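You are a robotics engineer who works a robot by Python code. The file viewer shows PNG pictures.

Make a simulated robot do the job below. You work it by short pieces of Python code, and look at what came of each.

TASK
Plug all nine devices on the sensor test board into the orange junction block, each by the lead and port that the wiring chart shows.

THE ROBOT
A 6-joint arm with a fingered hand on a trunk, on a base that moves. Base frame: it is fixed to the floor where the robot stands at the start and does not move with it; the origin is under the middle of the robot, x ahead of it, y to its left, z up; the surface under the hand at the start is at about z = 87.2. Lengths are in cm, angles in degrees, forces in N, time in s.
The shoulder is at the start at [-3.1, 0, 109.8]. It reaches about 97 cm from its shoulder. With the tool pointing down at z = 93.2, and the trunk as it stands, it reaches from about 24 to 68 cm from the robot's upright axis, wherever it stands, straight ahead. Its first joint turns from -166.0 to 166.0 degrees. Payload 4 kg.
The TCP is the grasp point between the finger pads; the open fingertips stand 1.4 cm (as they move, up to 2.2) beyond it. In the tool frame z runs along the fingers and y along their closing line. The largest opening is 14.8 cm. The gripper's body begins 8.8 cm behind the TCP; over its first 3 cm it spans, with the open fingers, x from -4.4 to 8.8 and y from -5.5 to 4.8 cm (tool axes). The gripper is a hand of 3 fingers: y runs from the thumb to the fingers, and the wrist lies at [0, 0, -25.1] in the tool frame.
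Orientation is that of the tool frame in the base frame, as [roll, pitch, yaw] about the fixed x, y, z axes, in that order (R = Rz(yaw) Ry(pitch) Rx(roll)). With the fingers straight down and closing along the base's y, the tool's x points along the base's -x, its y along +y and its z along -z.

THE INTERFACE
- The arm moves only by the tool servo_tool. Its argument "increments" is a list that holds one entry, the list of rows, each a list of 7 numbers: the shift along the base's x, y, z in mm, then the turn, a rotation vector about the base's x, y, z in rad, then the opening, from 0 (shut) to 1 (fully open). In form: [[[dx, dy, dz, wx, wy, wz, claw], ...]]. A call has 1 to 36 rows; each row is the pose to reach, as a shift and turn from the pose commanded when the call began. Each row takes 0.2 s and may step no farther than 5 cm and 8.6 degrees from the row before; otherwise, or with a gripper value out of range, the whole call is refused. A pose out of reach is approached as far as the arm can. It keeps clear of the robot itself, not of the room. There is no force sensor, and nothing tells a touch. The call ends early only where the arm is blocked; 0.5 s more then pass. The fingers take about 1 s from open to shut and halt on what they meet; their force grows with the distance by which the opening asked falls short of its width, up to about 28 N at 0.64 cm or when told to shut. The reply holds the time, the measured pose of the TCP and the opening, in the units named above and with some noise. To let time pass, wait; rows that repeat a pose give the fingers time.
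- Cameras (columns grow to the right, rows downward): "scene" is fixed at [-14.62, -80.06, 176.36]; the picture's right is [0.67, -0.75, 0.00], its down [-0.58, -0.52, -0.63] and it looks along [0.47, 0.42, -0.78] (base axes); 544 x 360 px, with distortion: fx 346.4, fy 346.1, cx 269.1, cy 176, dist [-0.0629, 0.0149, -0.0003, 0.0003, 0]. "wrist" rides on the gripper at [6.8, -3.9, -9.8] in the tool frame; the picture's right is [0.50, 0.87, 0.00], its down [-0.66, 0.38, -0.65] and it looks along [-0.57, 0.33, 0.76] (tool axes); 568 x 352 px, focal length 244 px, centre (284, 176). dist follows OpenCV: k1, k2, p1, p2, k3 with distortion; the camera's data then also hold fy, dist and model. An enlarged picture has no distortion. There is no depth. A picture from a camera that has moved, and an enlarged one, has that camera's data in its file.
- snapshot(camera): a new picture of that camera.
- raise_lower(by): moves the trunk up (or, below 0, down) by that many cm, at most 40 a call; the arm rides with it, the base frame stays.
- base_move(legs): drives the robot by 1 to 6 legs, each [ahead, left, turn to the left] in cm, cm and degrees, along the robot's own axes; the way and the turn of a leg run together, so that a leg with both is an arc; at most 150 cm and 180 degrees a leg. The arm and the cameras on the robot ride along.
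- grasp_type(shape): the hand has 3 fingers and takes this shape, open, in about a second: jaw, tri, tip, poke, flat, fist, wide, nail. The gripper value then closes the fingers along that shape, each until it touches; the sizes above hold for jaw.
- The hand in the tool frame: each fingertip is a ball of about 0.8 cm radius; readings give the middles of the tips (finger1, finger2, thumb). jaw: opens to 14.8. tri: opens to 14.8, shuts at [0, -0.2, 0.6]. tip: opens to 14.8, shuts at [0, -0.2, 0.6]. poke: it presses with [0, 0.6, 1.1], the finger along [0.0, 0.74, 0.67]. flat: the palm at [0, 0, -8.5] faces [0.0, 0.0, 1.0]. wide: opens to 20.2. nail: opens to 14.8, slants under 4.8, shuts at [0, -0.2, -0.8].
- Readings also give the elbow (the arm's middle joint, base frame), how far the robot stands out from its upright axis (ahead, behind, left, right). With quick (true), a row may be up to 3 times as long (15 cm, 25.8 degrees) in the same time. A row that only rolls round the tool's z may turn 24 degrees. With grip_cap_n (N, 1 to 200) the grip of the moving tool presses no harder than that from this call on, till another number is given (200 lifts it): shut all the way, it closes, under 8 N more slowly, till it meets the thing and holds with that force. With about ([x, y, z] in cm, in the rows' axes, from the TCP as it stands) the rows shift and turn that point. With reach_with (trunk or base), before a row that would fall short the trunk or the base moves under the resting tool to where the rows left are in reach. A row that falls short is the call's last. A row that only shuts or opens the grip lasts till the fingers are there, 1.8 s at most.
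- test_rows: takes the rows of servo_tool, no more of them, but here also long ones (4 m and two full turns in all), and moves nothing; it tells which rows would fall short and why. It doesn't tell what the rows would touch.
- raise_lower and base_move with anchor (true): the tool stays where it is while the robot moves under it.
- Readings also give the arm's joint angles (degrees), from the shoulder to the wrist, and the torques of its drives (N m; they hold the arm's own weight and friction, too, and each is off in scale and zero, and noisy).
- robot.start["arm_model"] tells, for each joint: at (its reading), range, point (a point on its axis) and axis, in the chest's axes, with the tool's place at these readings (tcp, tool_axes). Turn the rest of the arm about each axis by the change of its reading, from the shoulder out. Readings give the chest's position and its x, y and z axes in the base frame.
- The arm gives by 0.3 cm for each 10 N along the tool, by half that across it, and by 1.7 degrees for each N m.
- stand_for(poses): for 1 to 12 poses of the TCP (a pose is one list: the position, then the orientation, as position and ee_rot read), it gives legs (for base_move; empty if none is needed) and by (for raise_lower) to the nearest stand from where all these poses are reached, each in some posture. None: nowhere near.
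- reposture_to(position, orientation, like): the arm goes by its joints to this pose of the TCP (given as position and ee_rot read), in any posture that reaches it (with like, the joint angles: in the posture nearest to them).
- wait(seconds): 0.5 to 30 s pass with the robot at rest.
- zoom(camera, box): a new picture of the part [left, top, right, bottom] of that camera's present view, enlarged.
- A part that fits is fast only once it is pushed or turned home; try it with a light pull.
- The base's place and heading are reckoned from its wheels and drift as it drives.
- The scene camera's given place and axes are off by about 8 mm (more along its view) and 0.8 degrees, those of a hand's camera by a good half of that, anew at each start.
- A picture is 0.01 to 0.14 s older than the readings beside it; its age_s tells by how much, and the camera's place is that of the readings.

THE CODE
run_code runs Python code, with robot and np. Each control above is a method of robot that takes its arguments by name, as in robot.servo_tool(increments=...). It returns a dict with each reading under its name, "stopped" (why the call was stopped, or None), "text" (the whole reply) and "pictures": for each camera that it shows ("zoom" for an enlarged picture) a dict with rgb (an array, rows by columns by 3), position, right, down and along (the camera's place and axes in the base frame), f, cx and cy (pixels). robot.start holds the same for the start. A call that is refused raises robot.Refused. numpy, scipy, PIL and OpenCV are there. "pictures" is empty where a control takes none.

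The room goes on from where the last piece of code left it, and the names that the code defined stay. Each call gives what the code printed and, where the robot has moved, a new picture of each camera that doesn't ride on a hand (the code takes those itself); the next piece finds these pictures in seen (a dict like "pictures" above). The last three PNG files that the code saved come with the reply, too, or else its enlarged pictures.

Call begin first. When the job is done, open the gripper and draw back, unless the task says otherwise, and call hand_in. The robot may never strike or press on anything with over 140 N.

Request:
begin()

```text
The code runs in /workdir/runs/start0.
clock: 0.0
position: [30.45, -16.2, 119.05]
ee_rot: [180.0, 0.0, 179.9]
grip_width: 14.8
shape: jaw
fingertips: [[7.11, 4.07, 0.61], [-7.1, 4.07, 0.59], [0.0, -8.23, 0.57]]
joint angles: [30.1, -9.5, 0.0, 103.5, 4.5, 78.4, -120.8]
joint torques: [0.5, -8.24, -0.15, -7.98, -0.05, -0.07, 0.01]
elbow: [0.47, 0.98, 147.49]
trunk travel left (down, up): [-25.0, 6.7]
robot x, y, heading: [-0.27, -0.25, 0.2]
stands out: [38.8, 29.3, 35.5, 26.0]
chest position: [-6.19, -0.06, 110.29]
chest axes: [[0.988, 0.0, -0.1542], [0.0, 1.0, 0.0], [0.1542, 0.0, 0.988]]
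at 0 s; pictures: scene
```

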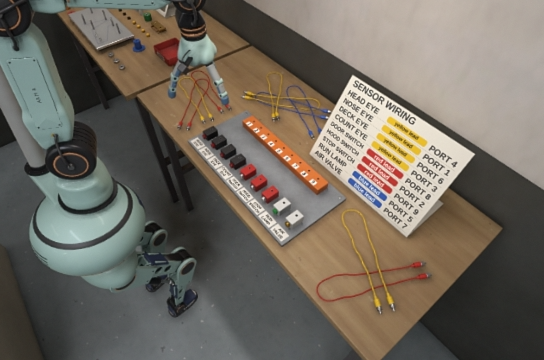

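```python
from PIL import Image
import json
print({k:v for k,v in robot.start.items() if k not in('pictures','text')})
def save(p,name,s=1):
    im=Image.fromarray(np.asarray(p['rgb']).astype(np.uint8))
    if s!=1: im=im.resize((int(im.width*s),int(im.height*s)),Image.LANCZOS)
    im.save(name)
r=robot.zoom(camera='scene',box=[310,65,480,245]); print(r['text']); save(r['pictures']['zoom'],'a.png')
print({k:v for k,v in r['pictures']['zoom'].items() if k!='rgb'}, r['pictures']['zoom']['rgb'].shape)
r=robot.zoom(camera='scene',box=[180,100,350,255]); save(r['pictures']['zoom'],'b.png')
r=robot.snapshot(camera='wrist'); save(r['pictures']['wrist'],'c.png',2)
print({k:v for k,v in r['pictures']['wrist'].items() if k!='rgb'})
```

```text
{'stopped': None, 'clock': 0.0, 'position': [30.45, -16.2, 119.05], 'ee_rot': [180.0, 0.0, 179.9], 'grip_width': 14.8, 'shape': 'jaw', 'fingertips': [[7.11, 4.07, 0.61], [-7.1, 4.07, 0.59], [0.0, -8.23, 0.57]], 'joint angles': [30.1, -9.5, 0.0, 103.5, 4.5, 78.4, -120.8], 'joint torques': [0.5, -8.24, -0.15, -7.98, -0.05, -0.07, 0.01], 'elbow': [0.47, 0.98, 147.49], 'trunk travel left (down, up)': [-25.0, 6.7], 'robot x, y, heading': [-0.27, -0.25, 0.2], 'stands out': [38.8, 29.3, 35.5, 26.0], 'chest position': [-6.19, -0.06, 110.29], 'chest axes': [[0.988, 0.0, -0.1542], [0.0, 1.0, 0.0], [0.1542, 0.0, 0.988]], 'arm_model': {'at': [30.15, -9.55, 0.0, 103.46, 4.54, 78.44, -120.77], 'range': [[-164.0, 164.0], [-84.0, 118.0], [0.0, 0.0], [2.0, 147.0], [-164.0, 164.0], [-115.0, 115.0], [-172.0, 172.0]], 'point': [[3.0, 0.0, -16.75], [3.0, 0.0, 0.0], [1.39, 0.94, 11.08], [0.87, 1.23, 37.55], [10.64, -4.44, 40.59], [30.91, -16.21, 38.99], [31.99, -16.21, 32.07]], 'axis': [[0.0, 0.0, -1.0], [0.5022, 0.8647, 0.0], [0.0, 0.0, 0.0], [0.5022, 0.8647, 0.0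], [0.8627, -0.501, -0.0683], [0.5053, 0.8593, 0.0789], [0.1542, 0.0, -0.988]], 'slides': [False, False, False, False, False, False, False], 'tcp': [34.78, -16.21, 14.22], 'tool_axes': [[-0.988, -0.0001, -0.1542], [-0.0001, 1.0, 0.0], [0.1542, 0.0, -0.988]]}}
1.94 times; it has an f, cx and cy of its own
{'position': array([-14.62, -80.06, 176.36]), 'right': array([ 0.6657, -0.7462,  0.    ]), 'down': array([-0.5811, -0.5184, -0.6274]), 'along': array([ 0.4682,  0.4177, -0.7787]), 'f': 671.2, 'cx': 22.3, 'cy': 221.1, 'age_s': 0.05} (358, 544, 3)
{'position': array([ 23.65, -20.29, 128.49]), 'right': array([-5.005e-01,  8.658e-01,  3.000e-04]), 'down': array([0.6555, 0.3787, 0.6535]), 'along': array([ 0.5656,  0.3272, -0.757 ]), 'f': 243.9, 'cx': 284.0, 'cy': 176.0, 'age_s': 0.029}
at 0 s; pictures: a.png, b.png, c.png
```

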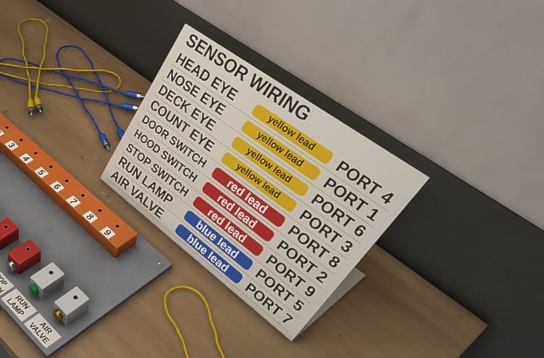

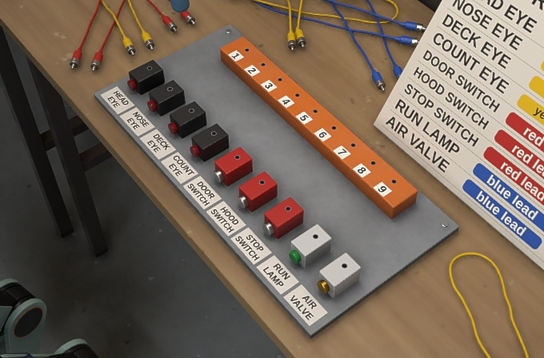

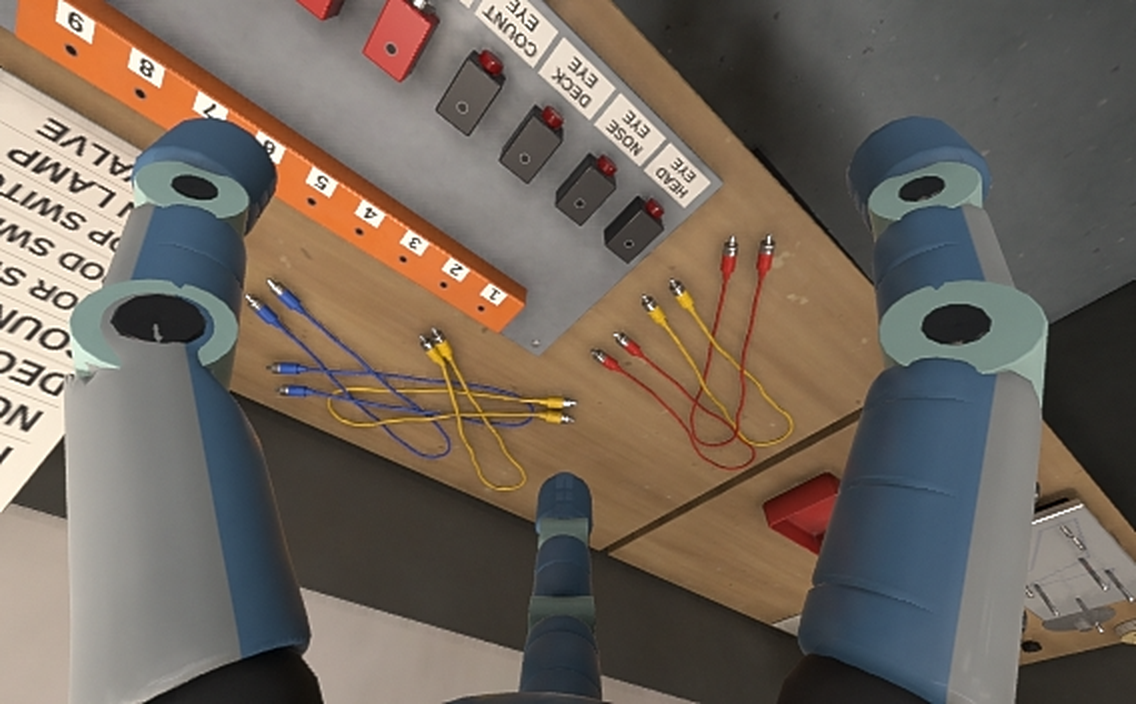

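```python
r=robot.zoom(camera='wrist',box=[290,105,410,245]); print(r['text']); save(r['pictures']['zoom'],'a.png',2)
r=robot.zoom(camera='wrist',box=[115,130,300,255]); save(r['pictures']['zoom'],'b.png',2)
r=robot.zoom(camera='scene',box=[300,200,450,325]); save(r['pictures']['zoom'],'c.png',2)
```

```text
2.51 times; it has an f, cx and cy of its own
at 0 s; pictures: a.png, b.png, c.png
```

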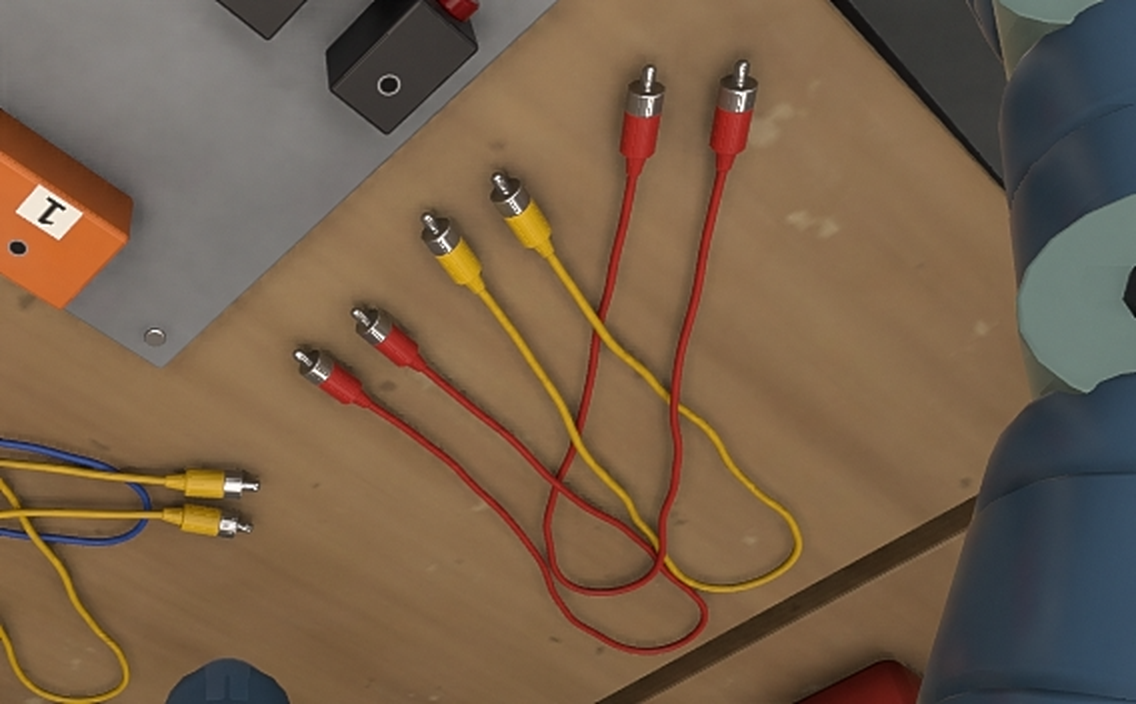

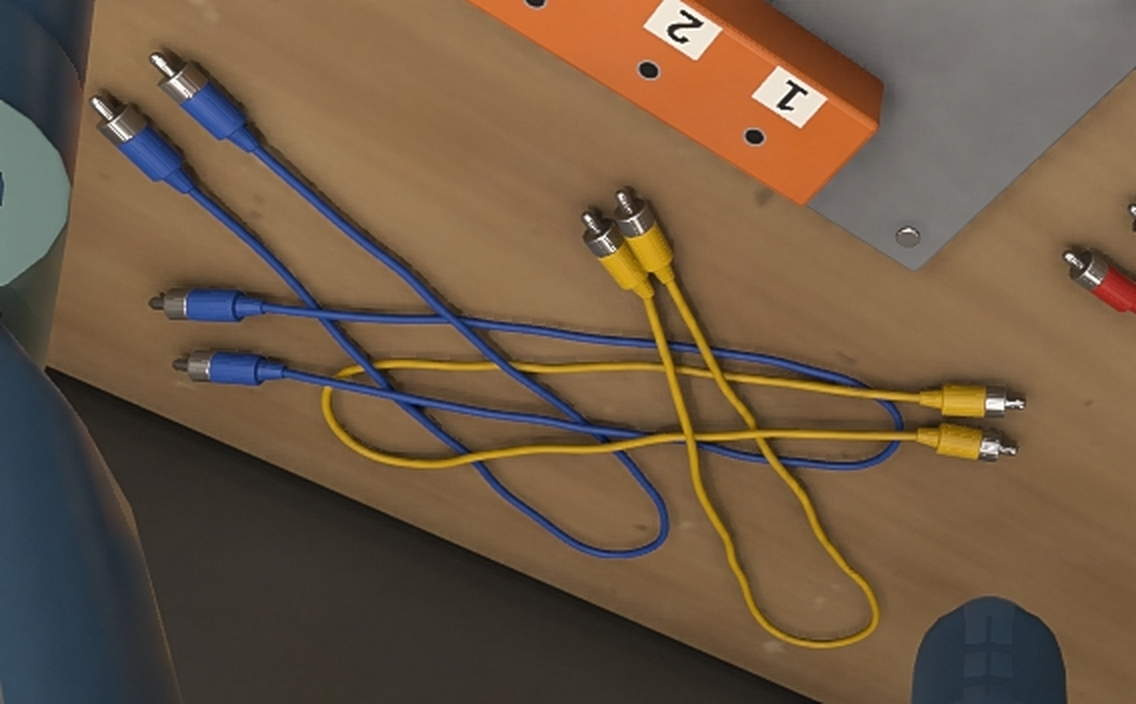

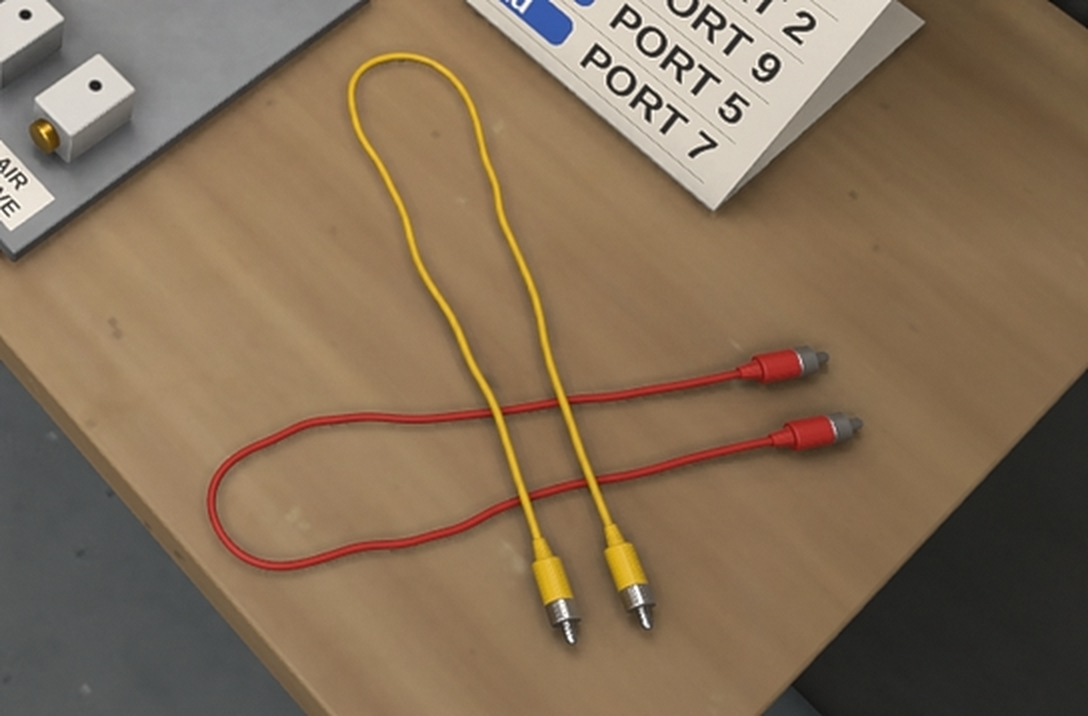

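```python
import cv2, time
from scipy.spatial.transform import Rotation as Rot
from PIL import ImageDraw
def camR(p): return np.array([p['right'],p['down'],p['along']],float)
def proj(p,P):
    P=np.asarray(P,float); q=(P-np.asarray(p['position']))@camR(p).T
    x=q[...,0]/q[...,2]; y=q[...,1]/q[...,2]
    if 'dist' in p and p['dist'] is not None:
        k1,k2,p1,p2,k3=p['dist']; r2=x*x+y*y; k=1+k1*r2+k2*r2**2+k3*r2**3
        x,y=x*k+2*p1*x*y+p2*(r2+2*x*x), y*k+p1*(r2+2*y*y)+2*p2*x*y
    return np.stack([p['f']*x+p['cx'],p.get('fy',p['f'])*y+p['cy']],-1)
def ray(p,u,v):
    x=(u-p['cx'])/p['f']; y=(v-p['cy'])/p.get('fy',p['f'])
    if 'dist' in p and p['dist'] is not None:
        x,y=cv2.undistortPoints(np.array([[[x,y]]],float),np.eye(3),np.array(p['dist']))[0,0]
    d=np.array([x,y,1.])@camR(p); return d/np.linalg.norm(d)
def hit(p,u,v,z):
    d=ray(p,u,v); o=np.asarray(p['position'],float); return o+d*(z-o[2])/d[2]
def topmap(p,x0,x1,y0,y1,z,s=10,grid=5,name=None):
    # picture: up = +x, right = -y
    H=int((x1-x0)*s); W=int((y1-y0)*s)
    X=x1-(np.arange(H)+.5)/s; Y=y1-(np.arange(W)+.5)/s
    P=np.stack([np.repeat(X[:,None],W,1),np.repeat(Y[None],H,0),np.full((H,W),z)],-1)
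    uv=proj(p,P).astype(np.float32)
    im=cv2.remap(np.asarray(p['rgb']).astype(np.uint8),uv[...,0],uv[...,1],cv2.INTER_CUBIC)
    im=Image.fromarray(im); d=ImageDraw.Draw(im,'RGBA')
    if grid:
        for x in np.arange(np.ceil(x0/grid)*grid,x1,grid):
            d.line([(0,(x1-x)*s),(W,(x1-x)*s)],fill=(0,255,255,70)); d.text((2,(x1-x)*s),'%g'%x,fill=(255,255,255,255))
        for y in np.arange(np.ceil(y0/grid)*grid,y1,grid):
            d.line([((y1-y)*s,0),((y1-y)*s,H)],fill=(0,255,255,70)); d.text(((y1-y)*s+2,2),'%g'%y,fill=(255,255,255,255))
    if name: im.save(name)
    return im
sc=robot.snapshot(camera='scene')['pictures']['scene']
print({k:v for k,v in sc.items() if k!='rgb'})
w0=robot.snapshot(camera='wrist')['pictures']['wrist']
topmap(sc,10,85,-95,35,87.2,s=10,name='a.png')
topmap(w0,15,80,-45,35,87.2,s=14,name='b.png')
```

```text
{'position': array([-14.62, -80.06, 176.36]), 'right': array([ 0.6657, -0.7462,  0.    ]), 'down': array([-0.5811, -0.5184, -0.6274]), 'along': array([ 0.4682,  0.4177, -0.7787]), 'f': 346.4, 'cx': 269.1, 'cy': 176.0, 'fy': 346.1, 'dist': array([-0.0629,  0.0149, -0.0003,  0.0003,  0.    ]), 'model': 'radial', 'age_s': 0.05}
at 0 s; pictures: a.png, b.png
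```

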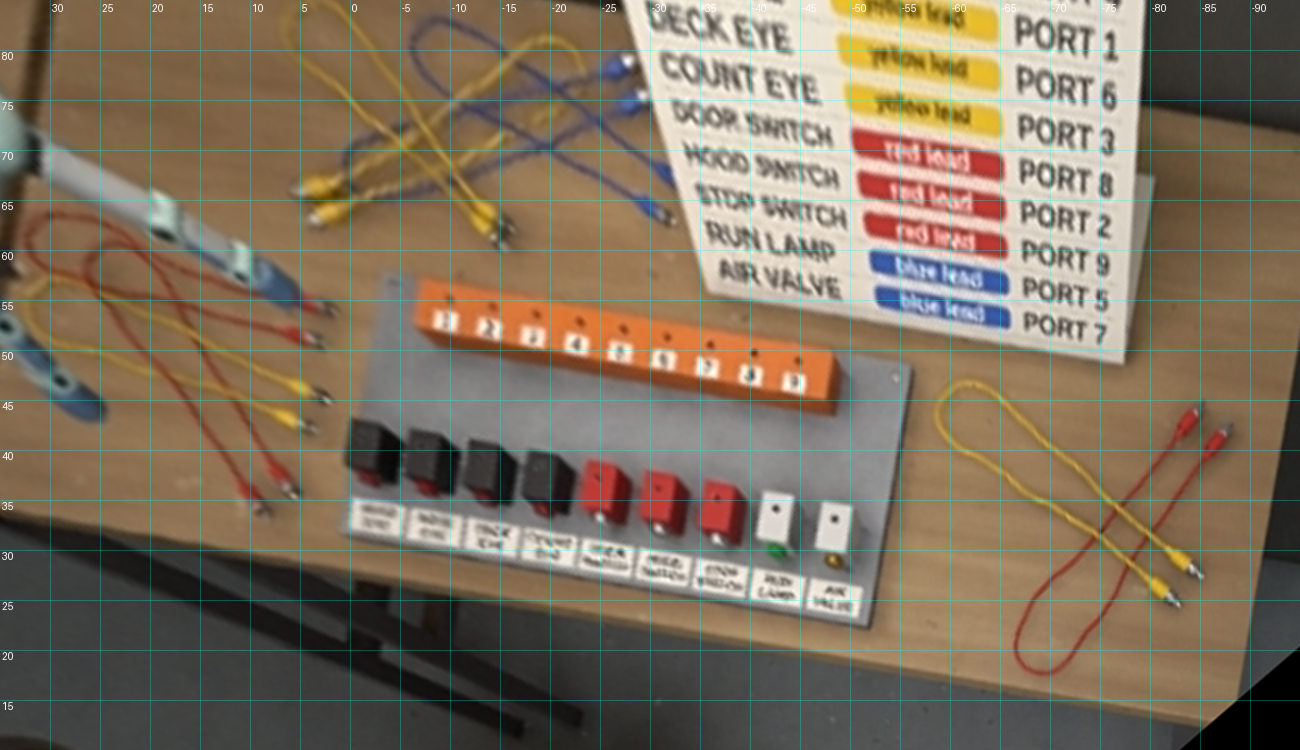

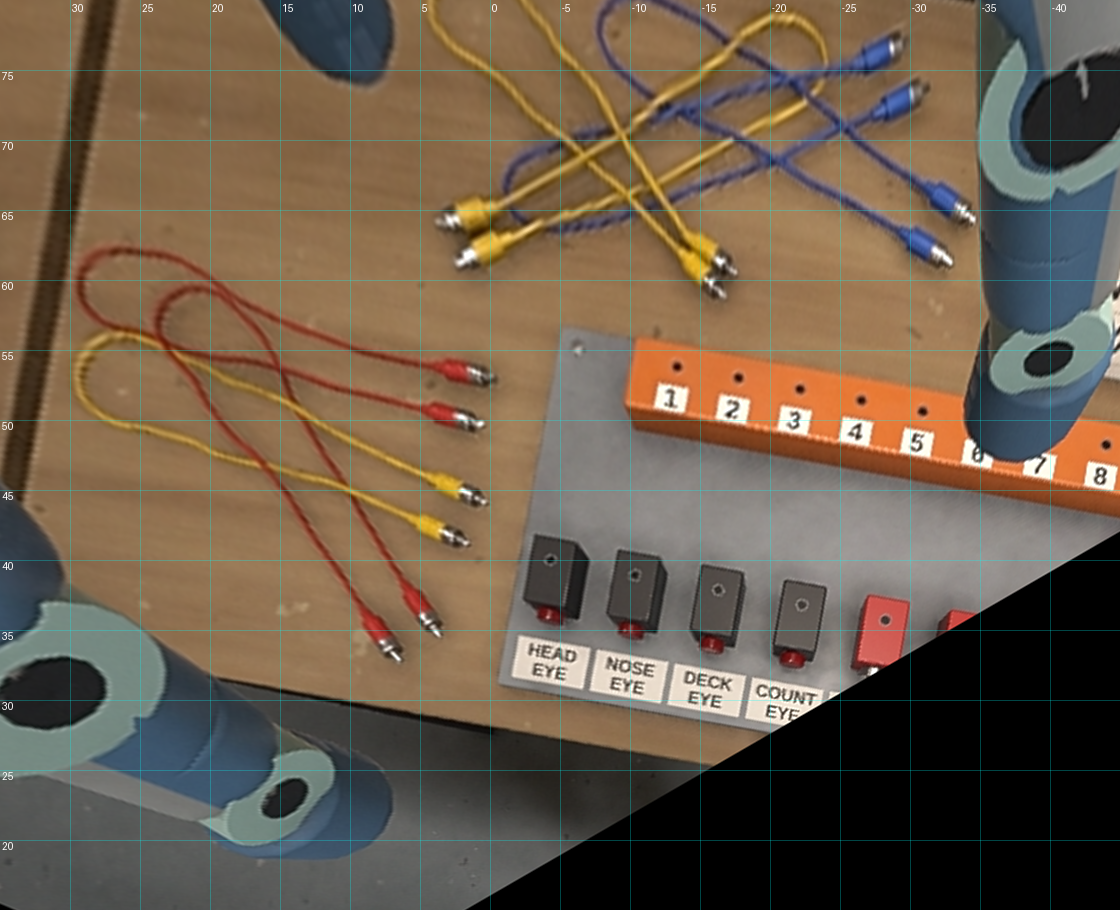

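```python
import datetime; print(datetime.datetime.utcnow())
S={}
def upd(r):
    S['r']=r; S['p']=np.array(r['position'],float); S['R']=Rot.from_euler('xyz',r['ee_rot'],degrees=True).as_matrix()
    return r
upd(robot.start)
S['cp']=S['p'].copy(); S['cR']=S['R'].copy(); S['g']=1.0
def grip(w,n=1,**kw):
    S['g']=float(np.clip(w/14.8,0,1))
    r=robot.servo_tool(increments=[[[0,0,0,0,0,0,S['g']]]*n],**kw); return upd(r)
for sh in ['jaw','tip','nail']:
    r=robot.grasp_type(shape=sh)
    print(sh, r['fingertips'])
    for w in [8,4.8,4,3,2.4,1.4,0.7,0]:
        r=grip(w,2); print(w,r['grip_width'],r['fingertips'],r['clock'])
        if w==2.4 and sh!='jaw':
            a=robot.snapshot(camera='wrist')['pictures']['wrist']['rgb']; b=robot.zoom(camera='scene',box=[140,0,260,125])['pictures']['zoom']['rgb']
            S['im'+sh]=np.hstack([a,b[:352]])
print(r['text']); print(r['pictures'].keys())
Image.fromarray(np.vstack([S['imtip'],S['imnail']])).save('a.png')
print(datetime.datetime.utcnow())
```

```text
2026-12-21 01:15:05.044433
jaw [[7.11, 4.07, 0.61], [-7.1, 4.07, 0.59], [0.0, -8.23, 0.57]]
8 7.94 [[4.01, 2.44, 0.58], [-4.09, 2.43, 0.6], [-0.05, -4.85, 0.55]] 3.0
4.8 4.83 [[2.69, 1.59, 0.57], [-2.67, 1.62, 0.59], [-0.01, -3.23, 0.55]] 4.3
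4 3.96 [[2.44, 1.34, 0.58], [-2.43, 1.32, 0.6], [-0.02, -2.77, 0.56]] 5.3
3 2.87 [[1.65, 0.94, 0.55], [-1.66, 0.95, 0.5], [0.07, -2.07, 0.51]] 6.3
2.4 2.27 [[1.58, 0.85, 0.67], [-1.56, 0.89, 0.53], [0.04, -1.85, 0.56]] 7.2
1.4 1.34 [[1.25, 0.69, 0.61], [-1.28, 0.61, 0.66], [0.01, -1.51, 0.55]] 8.7
0.7 0.58 [[0.91, 0.41, 0.55], [-0.94, 0.54, 0.5], [0.0, -1.13, 0.59]] 10.4
0 0.01 [[0.52, 0.33, 0.57], [-0.51, 0.29, 0.65], [-0.02, -0.57, 0.46]] 11.4
tip [[6.44, 3.65, 0.88], [-6.5, 3.68, 0.85], [0.03, -7.84, 0.82]]
8 7.89 [[4.11, 2.35, 0.54], [-4.11, 2.31, 0.6], [0.02, -4.79, 0.63]] 14.5
4.8 4.76 [[2.7, 1.54, 0.58], [-2.67, 1.56, 0.57], [-0.01, -3.17, 0.65]] 15.8
4 4.03 [[2.36, 1.27, 0.67], [-2.46, 1.4, 0.64], [0.03, -2.7, 0.52]] 16.8
3 2.7 [[1.6, 0.97, 0.45], [-1.59, 0.91, 0.51], [0.04, -2.1, 0.6]] 17.8
2.4 2.35 [[1.24, 0.72, 0.42], [-1.19, 0.71, 0.34], [0.0, -1.72, 0.39]] 18.6
1.4 1.38 [[1.31, 0.71, 0.59], [-1.11, 0.69, 0.66], [0.03, -1.57, 0.65]] 19.5
0.7 0.75 [[1.0, 0.57, 0.61], [-0.93, 0.56, 0.6], [0.02, -1.06, 0.58]] 20.7
0 0.01 [[0.49, 0.29, 0.49], [-0.47, 0.39, 0.53], [0.06, -0.52, 0.42]] 21.8
nail [[6.52, 3.7, 0.79], [-6.51, 3.85, 0.87], [0.0, -7.39, 0.89]]
8 8.01 [[4.2, 2.34, 0.57], [-4.11, 2.4, 0.75], [0.02, -4.82, 0.5]] 25.0
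4.8 4.86 [[2.69, 1.57, -0.79], [-2.86, 1.54, -0.92], [0.04, -3.23, -0.86]] 26.4
4 3.82 [[2.43, 1.44, -0.81], [-2.32, 1.45, -0.78], [0.01, -2.84, -0.88]] 27.4
3 2.92 [[1.91, 1.1, -0.95], [-2.02, 1.16, -0.81], [0.01, -2.29, -0.71]] 28.7
2.4 2.23 [[1.67, 0.96, -0.77], [-1.69, 1.07, -0.8], [-0.01, -1.92, -0.78]] 29.8
1.4 1.25 [[1.35, 0.68, -0.79], [-1.32, 0.67, -0.81], [0.0, -1.46, -0.74]] 31.3
0.7 0.71 [[0.91, 0.48, -0.88], [-0.86, 0.54, -0.81], [0.02, -1.12, -0.93]] 32.4
0 0.0 [[0.51, 0.32, -0.92], [-0.55, 0.24, -0.88], [-0.04, -0.57, -0.9]] 33.4
clock: 33.4
position: [30.46, -16.2, 119.05]
ee_rot: [180.0, 0.0, 179.9]
grip_width: 0.0
shape: nail
fingertips: [[0.51, 0.32, -0.92], [-0.55, 0.24, -0.88], [-0.04, -0.57, -0.9]]
joint angles: [30.1, -9.5, 0.0, 103.5, 4.5, 78.4, -120.8]
joint torques: [0.52, -8.31, -0.1, -7.8, -0.05, -0.07, 0.0]
elbow: [0.47, 0.98, 147.49]
joints allow a turn about the tool's z of: [290.0, -50.0]
trunk travel left (down, up): [-25.0, 6.7]
robot x, y, heading: [-0.27, -0.25, 0.2]
stands out: [36.3, 29.3, 35.5, 26.0]
chest position: [-6.19, -0.06, 110.29]
chest axes: [[0.988, 0.0, -0.1542], [0.0, 1.0, 0.0], [0.1542, 0.0, 0.988]]
dict_keys([])
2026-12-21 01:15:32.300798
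at 33 s; pictures: scene, a.png
```

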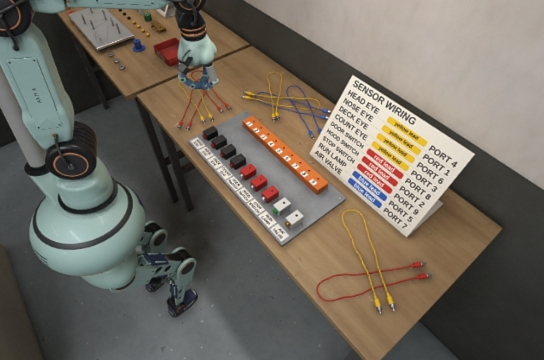

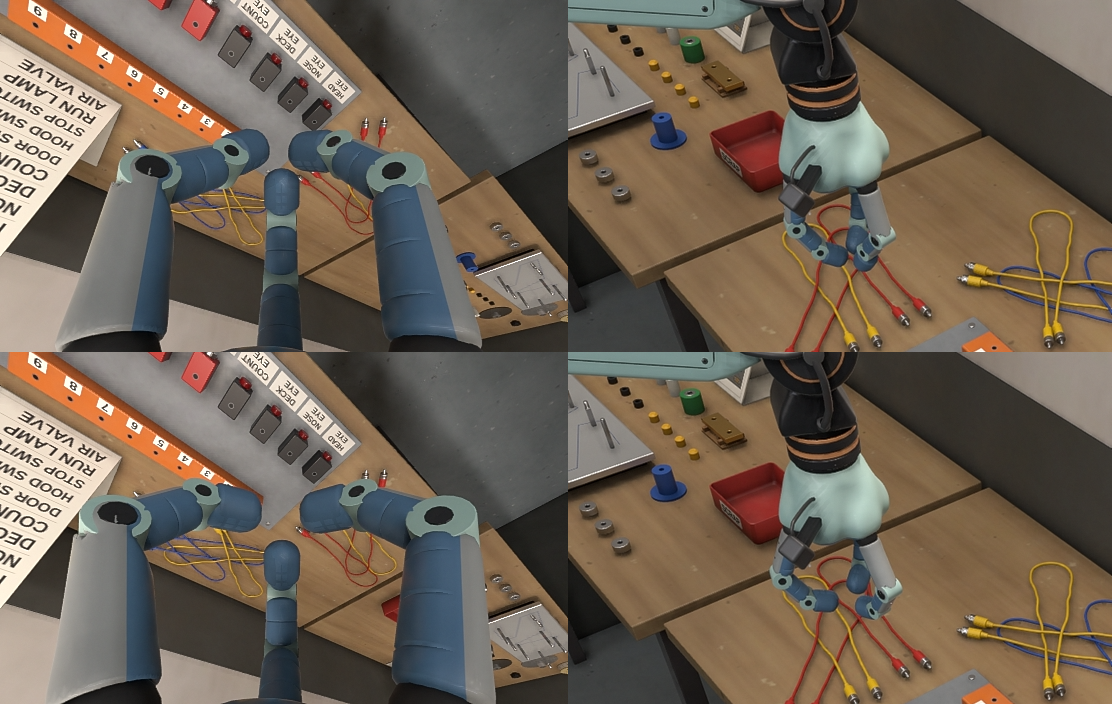

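```python
lib = r'''
import numpy as np, cv2, time, pickle
from PIL import Image, ImageDraw
from scipy.spatial.transform import Rotation as Rot
from scipy.optimize import least_squares
np.set_printoptions(precision=3,suppress=True,linewidth=160)
AM=robot.start['arm_model']
JI=[0,1,3,4,5,6]
def unit(v): v=np.asarray(v,float); return v/np.linalg.norm(v)
def rv(v): return Rot.from_rotvec(np.asarray(v,float)).as_matrix()
def rvd(ax,deg): return rv(unit(ax)*np.radians(deg))
def rlog(R): return Rot.from_matrix(R).as_rotvec()
def eul(R): return Rot.from_matrix(R).as_euler('xyz',degrees=True)
def fk(q,chest=None):
    r=S['r']; cp,cA=chest if chest is not None else (np.array(r['chest position']),np.array(r['chest axes']).T)
    R=np.eye(3); t=np.zeros(3); pts=[]
    for i in range(7):
        a=np.array(AM['axis'][i]); p=np.array(AM['point'][i])
        pts.append(cp+cA@(R@p+t))
        if np.linalg.norm(a)<.5: continue
        Q=rvd(a,q[i]-AM['at'][i]); t=R@(p-Q@p)+t; R=R@Q
    return cp+cA@(R@np.array(AM['tcp'])+t), cA@R@np.array(AM['tool_axes']).T, np.array(pts)
def ik(p,R,q0=None,chest=None):
    q0=np.array(S['r']['joint angles'] if q0 is None else q0,float)
    lo=np.array([AM['range'][i][0] for i in JI]); hi=np.array([AM['range'][i][1] for i in JI])
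    def f(x):
        q=np.zeros(7); q[JI]=x; a,B,_=fk(q,chest)
        u,_,v=np.linalg.svd(B); B=u@v
        return np.r_[a-p,20*rlog(B@R.T)]
    s=least_squares(f,np.clip(q0[JI],lo+.01,hi-.01),bounds=(lo,hi),xtol=1e-5,ftol=1e-5,max_nfev=40)
    q=np.zeros(7); q[JI]=s.x
    return q,np.linalg.norm(s.fun)
def upd(r):
    S['r']=r; S['p']=np.array(r['position'],float); S['R']=Rot.from_euler('xyz',r['ee_rot'],degrees=True).as_matrix()
    return r
def sync(): S['cp']=S['p'].copy(); S['cR']=S['R'].copy()
def st():
    r=S['r']; print('p',r['position'],'rot',r['ee_rot'],'w',r['grip_width'],'q',r['joint angles'],'t',r['clock'],'stop',r['stopped'])
def send(poses,**kw):
    # poses: list of (p,R,g)
    r=None
    for i in range(0,len(poses),36):
        ch=poses[i:i+36]
        rows=[[*map(float,(p-S['cp'])*10),*map(float,rlog(R@S['cR'].T)),float(g)] for p,R,g in ch]
        r=upd(robot.servo_tool(increments=[rows],**kw))
        S['cp']=ch[-1][0].copy(); S['cR']=ch[-1][1].copy(); S['g']=ch[-1][2]
        e=np.linalg.norm(S['p']-S['cp']); ea=np.degrees(np.linalg.norm(rlog(S['R']@S['cR'].T)))
        if r['stopped'] or e>1.2 or ea>4:
            print('!! stopped',r['stopped'],'err',round(e,2),round(ea,1)); print(r['text']); sync()
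            raise RuntimeError('move fell short')
    return r
def interp(p0,R0,p1,R1,v,w,g0,g1):
    d=rlog(R1@R0.T); n=max(1,int(np.ceil(max(np.linalg.norm(p1-p0)/v,np.degrees(np.linalg.norm(d))/w))))
    return [(p0+(p1-p0)*k/n, rv(d*k/n)@R0, g0+(g1-g0)*k/n) for k in range(1,n+1)]
def path(way,v=3,w=6,op=None):
    p0,R0,g0=S['cp'],S['cR'],S['g']; out=[]
    for p,R in way:
        p=p0 if p is None else np.array(p,float); R=R0 if R is None else R
        g1=g0 if op is None else op/14.8
        out+=interp(p0,R0,p,R,v,w,g0,g1); p0,R0,g0=p,R,g1
    return out
def check(poses,q=None,verbose=True):
    q=np.array(S['r']['joint angles']) if q is None else q; worst=0; jump=0; qs=[]
    for p,R,g in poses:
        q2,e=ik(p,R,q); worst=max(worst,e); jump=max(jump,np.abs(q2-q).max()); q=q2; qs.append(q)
    if verbose: print('check: worst',round(worst,2),'jump',round(jump,1),'q end',np.round(q))
    return worst,jump,q
def move(p=None,R=None,v=3,w=6,op=None,chk=True,**kw):
    return go([(p,R)],v,w,op,chk,**kw)
def go(way,v=3,w=6,op=None,chk=True,**kw):
    ps=path(way,v,w,op)
    if chk and len(ps)>2:
        wo,ju,q=check(ps,verbose=False)
        if wo>0.5 or ju>40: raise RuntimeError('path not feasible %.2f %.1f %s'%(wo,ju,np.round(q)))
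    return send(ps,**kw)
def grip(w,n=1,**kw):
    return send([(S['cp'],S['cR'],float(np.clip(w/14.8,0,1)))]*n,**kw)
def Rdown(yaw):
    # tool z straight down; tool y points at heading yaw (deg)
    y=np.array([np.cos(np.radians(yaw)),np.sin(np.radians(yaw)),0]); z=np.array([0,0,-1.]); return np.c_[np.cross(y,z),y,z]
def snap(cam='wrist'):
    r=robot.snapshot(camera=cam); p=dict(r['pictures'][cam]); p['tp']=S['p'].copy(); p['tR']=S['R'].copy(); return p
def zoom(box,cam='wrist'):
    r=robot.zoom(camera=cam,box=[float(b) for b in box]); p=dict(r['pictures']['zoom']); p['tp']=S['p'].copy(); p['tR']=S['R'].copy(); return p
'''
open('lib1.py','w').write(lib); exec(lib)
print(fk(S['r']['joint angles']))
r=robot.zoom(camera='wrist',box=[240,100,340,162]); print(r.keys(), r['text'])
# finger geometry: thumb side face in the tool frame
def toolcam(p):
    q=dict(p); q['position']=p['tR'].T@(np.array(p['position'])-p['tp'])
    for k in('right','down','along'): q[k]=p['tR'].T@np.array(p[k])
    return q
def planemap(p,O,U,V,u0,u1,v0,v1,s,grid=1):
    us=u0+(np.arange(int((u1-u0)*s))+.5)/s; vs=v0+(np.arange(int((v1-v0)*s))+.5)/s
    P=np.array(O)+us[None,:,None]*np.array(U)+vs[:,None,None]*np.array(V)
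    uv=proj(p,P).astype(np.float32)
    im=Image.fromarray(cv2.remap(np.asarray(p['rgb']).astype(np.uint8),uv[...,0],uv[...,1],cv2.INTER_CUBIC)); d=ImageDraw.Draw(im,'RGBA')
    if grid:
        for u in np.arange(np.ceil(u0/grid)*grid,u1,grid): d.line([((u-u0)*s,0),((u-u0)*s,im.height)],fill=(255,255,0,70)); d.text(((u-u0)*s+2,2),'%g'%round(u,2))
        for v in np.arange(np.ceil(v0/grid)*grid,v1,grid): d.line([(0,(v-v0)*s),(im.width,(v-v0)*s)],fill=(255,255,0,70)); d.text((2,(v-v0)*s),'%g'%round(v,2))
    return im
ims=[]
for sh in ['nail','jaw']:
    upd(robot.grasp_type(shape=sh)); S['g']=1
    for w in [4,1.9]:
        r=grip(w,2); p=toolcam(snap()); print(sh,w,r['fingertips'],p['position'])
        ims.append(np.array(planemap(p,[0.9,0,0],[0,-1,0],[0,0,1],-1,9,-9,2.5,45)))
Image.fromarray(np.vstack([np.hstack(ims[:2]),np.hstack(ims[2:])])).save('a.png')
```

```text
(array([ 30.373, -16.264, 118.918]), array([[-1.   , -0.002, -0.001],
       [-0.002,  1.   , -0.   ],
       [ 0.001, -0.   , -1.   ]]), array([[ -5.809,  -0.06 ,  93.278],
       [ -3.226,  -0.06 , 109.827],
       [ -3.1  ,   0.874, 121.023],
       [  0.487,   1.152, 147.253],
       [ 10.615,  -4.512, 148.731],
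       [ 30.397, -16.263, 143.987],
       [ 30.389, -16.263, 136.984]]))
dict_keys(['stopped', 'text', '5.68 times; it has an f, cx and cy of its own', 'pictures']) 5.68 times; it has an f, cx and cy of its own
nail 4 [[2.43, 1.44, -0.82], [-2.47, 1.42, -0.81], [0.04, -2.78, -0.93]] [ 6.793 -4.102 -9.44 ]
nail 1.9 [[1.54, 0.72, -0.89], [-1.42, 0.78, -0.83], [0.01, -1.72, -0.88]] [ 6.793 -4.102 -9.44 ]
jaw 4 [[2.4, 1.43, 0.66], [-2.27, 1.4, 0.6], [0.06, -2.78, 0.68]] [ 6.793 -4.102 -9.44 ]
jaw 1.9 [[1.54, 0.77, 0.66], [-1.5, 0.93, 0.64], [0.03, -1.76, 0.48]] [ 6.793 -4.102 -9.44 ]
at 43 s; pictures: scene, a.png
```

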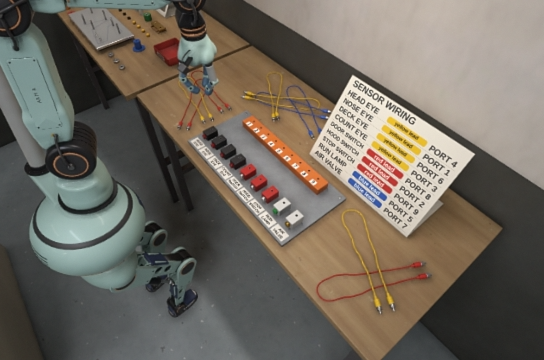

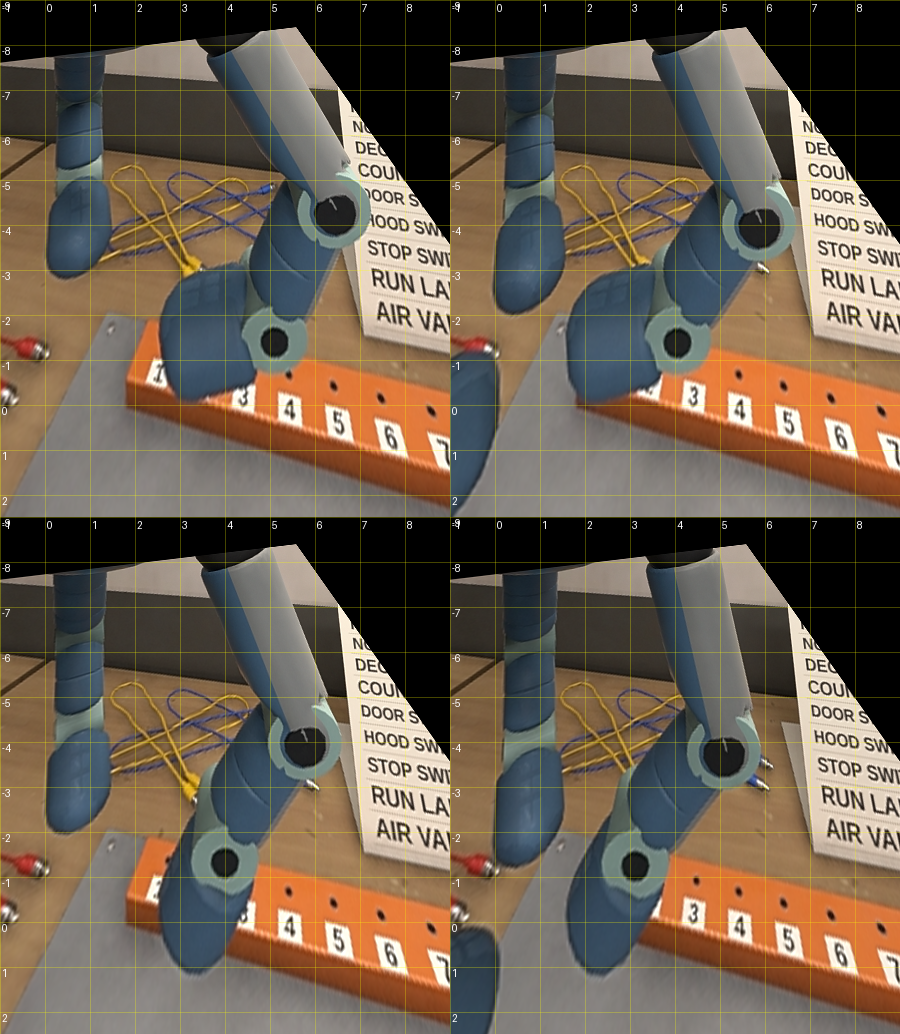

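```python
grip(14.8,1)
print(eul(Rdown(90)))
move([36,-30,112],Rdown(60)); st()
p1=snap(); save(p1,'a.png',2)
topmap(p1,20,62,-60,5,90,s=18,name='b.png')
```

```text
[180.   0. 180.]
p [36.2, -30.16, 111.83] rot [-179.9, 0.1, 149.9] w 14.71 q [40.9, 11.5, 0.0, 90.0, 6.0, 71.8, -102.3] t 46.5 stop None
at 46 s; pictures: scene, a.png, b.png
```

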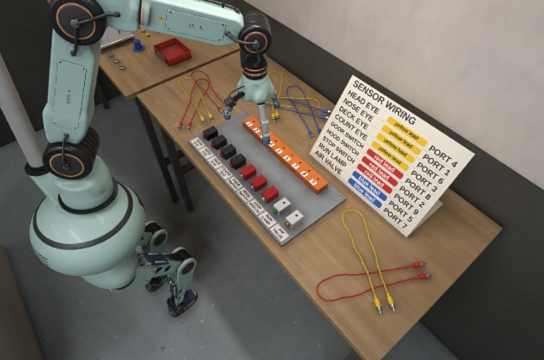

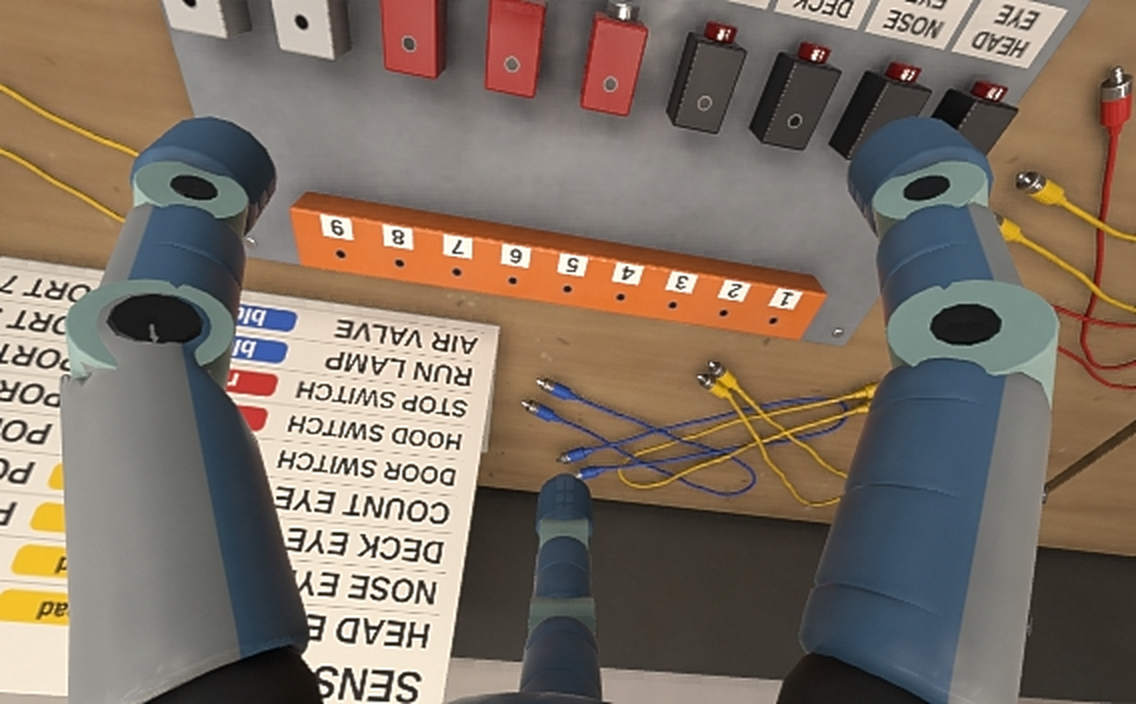

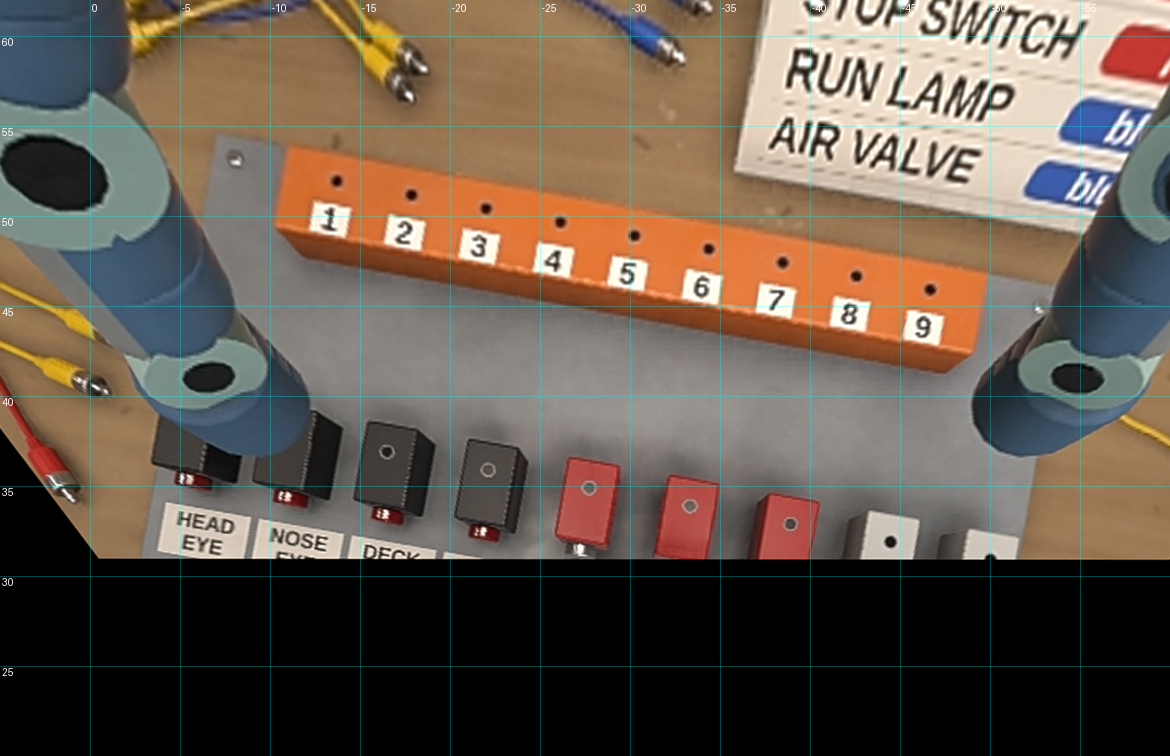

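```python
for i in range(3):
    upd(robot.wait(seconds=0.5)); st(); p=snap(); print(p['position'],p['along'],p['right'])
def zoom_at(P,half=2.0,cam='wrist',base=None,maxz=6):
    b=base if base is not None else snap(cam)
    uv=proj(b,P); d=(np.array(P)-b['position'])@b['along']
    H,W=b['rgb'].shape[:2]
    hh=max(half*b['f']/d,H/2/maxz); hw=hh*W/H
    hw=min(hw,W/2); hh=min(hh,H/2)
    cx=np.clip(uv[0],hw,W-hw); cy=np.clip(uv[1],hh,H-hh)
    return zoom([cx-hw,cy-hh,cx+hw,cy+hh],cam)
z1=zoom_at([49,-30.2,90],base=p); z2=zoom_at([34.9,-27.7,90],base=p);z3=zoom_at([36,-22,90],base=p);z4=zoom_at([32,-44.5,90],base=p)
print({k:v for k,v in z1.items() if k!='rgb'})
Image.fromarray(np.vstack([np.hstack([z1['rgb'],z2['rgb']]),np.hstack([z3['rgb'],z4['rgb']])])).save('a.png')
```

```text
p [36.19, -30.13, 111.84] rot [-179.8, 0.2, 150.0] w 14.71 q [40.8, 11.4, 0.0, 90.1, 5.9, 71.6, -102.4] t 47.0 stop None
[ 28.21 -30.03 121.41] [ 0.654 -0.003 -0.756] [-0.001  1.    -0.004]
p [36.19, -30.14, 111.83] rot [-179.8, 0.2, 150.0] w 14.71 q [40.8, 11.4, 0.0, 90.1, 5.9, 71.6, -102.4] t 47.5 stop None
[ 28.21 -30.04 121.41] [ 0.654 -0.002 -0.756] [-0.001  1.    -0.004]
p [36.19, -30.14, 111.83] rot [-179.8, 0.1, 150.0] w 14.71 q [40.8, 11.4, 0.0, 90.1, 5.9, 71.6, -102.4] t 48.0 stop None
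[ 28.21 -30.04 121.41] [ 0.654 -0.002 -0.756] [-0.001  1.    -0.004]
{'position': array([ 28.21, -30.04, 121.41]), 'right': array([-0.001,  1.   , -0.004]), 'down': array([0.756, 0.003, 0.654]), 'along': array([ 0.654, -0.002, -0.756]), 'f': 1463.1, 'cx': 286.7, 'cy': 364.9, 'age_s': 0.04, 'tp': array([ 36.19, -30.14, 111.83]), 'tR': array([[-0.866,  0.5  , -0.   ],
       [ 0.5  ,  0.866, -0.004],
       [-0.002, -0.003, -1.   ]])}
at 48 s; pictures: scene, a.png
```

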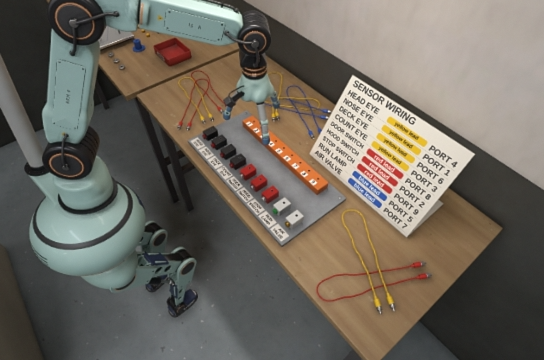

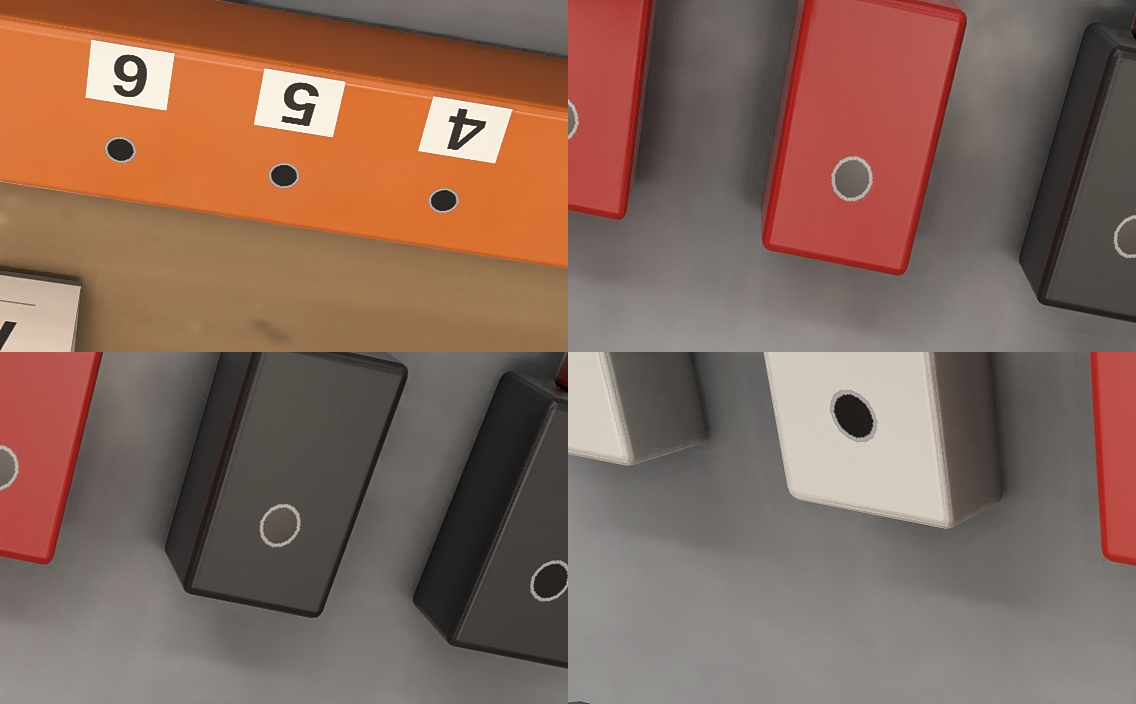

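```python
lib2=r'''
from scipy import ndimage as ndi
def rect(p,C,half,s):
    n=int(2*half*s); a=(np.arange(n)+.5)/s-half
    P=np.stack([C[0]+np.repeat(a[:,None],n,1),C[1]+np.repeat(a[None],n,0),np.full((n,n),C[2])],-1)
    uv=proj(p,P).astype(np.float32)-0.5
    return cv2.remap(np.asarray(p['rgb']).astype(np.uint8),uv[...,0],uv[...,1],cv2.INTER_CUBIC,borderMode=cv2.BORDER_REPLICATE),a
def find_ring(p,C,search=0.8,r0=0.33,s=80):
    C=np.array(C,float); half=search+0.6
    im,a=rect(p,C,half,s); g=ndi.gaussian_filter(im[...,1:].astype(float).mean(-1),1.2)
    gx,gy=np.gradient(g); m=np.hypot(gx,gy); w=np.minimum(m,4)/(m+1e-6); 
    k=int(r0*s+6); X,Y=np.mgrid[-k:k+1,-k:k+1]; Rr=np.hypot(X,Y)+1e-6; K=np.exp(-(Rr-r0*s)**2/(2*1.8**2)); K/=K.sum()
    sc=cv2.filter2D(gx*w,-1,K*X/Rr)+cv2.filter2D(gy*w,-1,K*Y/Rr)
    sc[np.hypot(*np.meshgrid(a,a))>search]=-9
    i,j=np.unravel_index(sc.argmax(),sc.shape); c=np.array([i,j],float); rr=r0*s
    th=np.linspace(0,2*np.pi,72,endpoint=False); D=np.c_[np.cos(th),np.sin(th)]
    for it in range(2):
        rs=rr+np.linspace(-5,5,41); pts=c+rs[None,:,None]*D[:,None]
        pr=ndi.map_coordinates(g,[pts[...,0],pts[...,1]],order=1); d=np.gradient(pr,axis=1); d=ndi.gaussian_filter1d(d,2,axis=1)
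        kk=d.argmax(1); ok=(kk>0)&(kk<40)&(d.max(1)>0.3)
        if ok.sum()<20: return None
        E=c+rs[kk][:,None]*D
        f=least_squares(lambda x:np.linalg.norm(E[ok]-x[:2],axis=1)-x[2],[*c,rr],loss='cauchy',f_scale=0.7); c=f.x[:2]; rr=f.x[2]
    inl=(np.abs(f.fun)<1.2).sum()/72
    P=np.array([C[0]+(c[0]+.5)/s-half,C[1]+(c[1]+.5)/s-half,C[2]])
    return dict(P=P,uv=proj(p,P),r=rr/s,inl=inl,score=sc.max(),im=im)
def zoom_at(P,half=2.0,cam='wrist',base=None,maxz=6):
    b=base if base is not None else snap(cam)
    uv=proj(b,P); d=(np.array(P)-b['position'])@b['along']
    H,W=b['rgb'].shape[:2]
    hh=max(half*b['f']/d,H/2/maxz); hw=hh*W/H
    hw=min(hw,W/2); hh=min(hh,H/2)
    cx=np.clip(uv[0],hw,W-hw); cy=np.clip(uv[1],hh,H-hh)
    return zoom([cx-hw,cy-hh,cx+hw,cy+hh],cam)
def inview(p,P,m=8):
    uv=proj(p,P); H,W=p['rgb'].shape[:2]
    return (np.array(P)-p['position'])@p['along']>1 and m<uv[0]<W-m and m<uv[1]<H-m
'''
open('lib2.py','w').write(lib2); exec(lib2)
SOCK={}
for i in range(9):
    SOCK['P%d'%(i+1)]=np.array([52,-13.7,90.])+(np.array([45.95,-46.65,90])-[52,-13.7,90])*i/8
    SOCK['D%d'%(i+1)]=np.array([36.95,-16.5,90.])+(np.array([31.9,-44.5,90])-[36.95,-16.5,90])*(i-2)/5
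OBS=[]
def survey(search=0.9,keys=None,store=OBS):
    upd(robot.wait(seconds=0.5)); b=snap(); zs=[]; out={}
    for k in (keys or sorted(SOCK)):
        P=SOCK[k]
        if not inview(b,P,10): continue
        z=next((z for z in zs if inview(z,P,45)),None)
        if z is None: z=zoom_at(P,3.0,base=b); zs.append(z)
        d=find_ring(z,P,search)
        if d and d['inl']>0.75 and d['score']>1.2:
            out[k]=d
            store.append(dict(k=k,xy=(d['uv']-[z['cx'],z['cy']])/z['f'],cp=np.array(z['position']),cR=camR(z),tp=S['p'].copy(),tR=S['R'].copy(),q=S['r']['joint angles'],r=d['r'],view=S['r']['clock'],odo=S['r']['robot x, y, heading']))
    return out
o=survey()
for k,d in o.items(): print(k,d['P'],round(d['r'],3),round(d['inl'],2),round(d['score'],2))
print(S['r']['robot x, y, heading'])
```

```text
D3 [ 36.977 -16.451  90.   ] 0.326 1.0 2.94
D4 [ 35.963 -22.081  90.   ] 0.328 1.0 2.86
D5 [ 34.954 -27.696  90.   ] 0.327 1.0 2.66
D6 [ 33.946 -33.294  90.   ] 0.327 1.0 2.57
D7 [ 32.942 -38.875  90.   ] 0.325 1.0 2.66
D8 [ 31.94  -44.441  90.   ] 0.322 1.0 3.68
P1 [ 52.034 -13.633  90.   ] 0.324 1.0 2.93
P2 [ 51.274 -17.787  90.   ] 0.323 0.99 2.82
P3 [ 50.509 -21.935  90.   ] 0.323 0.99 2.81
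P4 [ 49.746 -26.073  90.   ] 0.322 0.99 2.71
P5 [ 48.992 -30.202  90.   ] 0.323 1.0 2.66
P6 [ 48.233 -34.322  90.   ] 0.322 0.99 2.63
P7 [ 47.48  -38.434  90.   ] 0.321 0.99 2.63
P8 [ 46.723 -42.534  90.   ] 0.32 1.0 2.53
P9 [ 45.974 -46.629  90.   ] 0.32 0.99 2.49
[-0.27, -0.25, 0.2]
at 48 s; pictures: scene, 081_zoom.png, 082_zoom.png, 083_zoom.png
```

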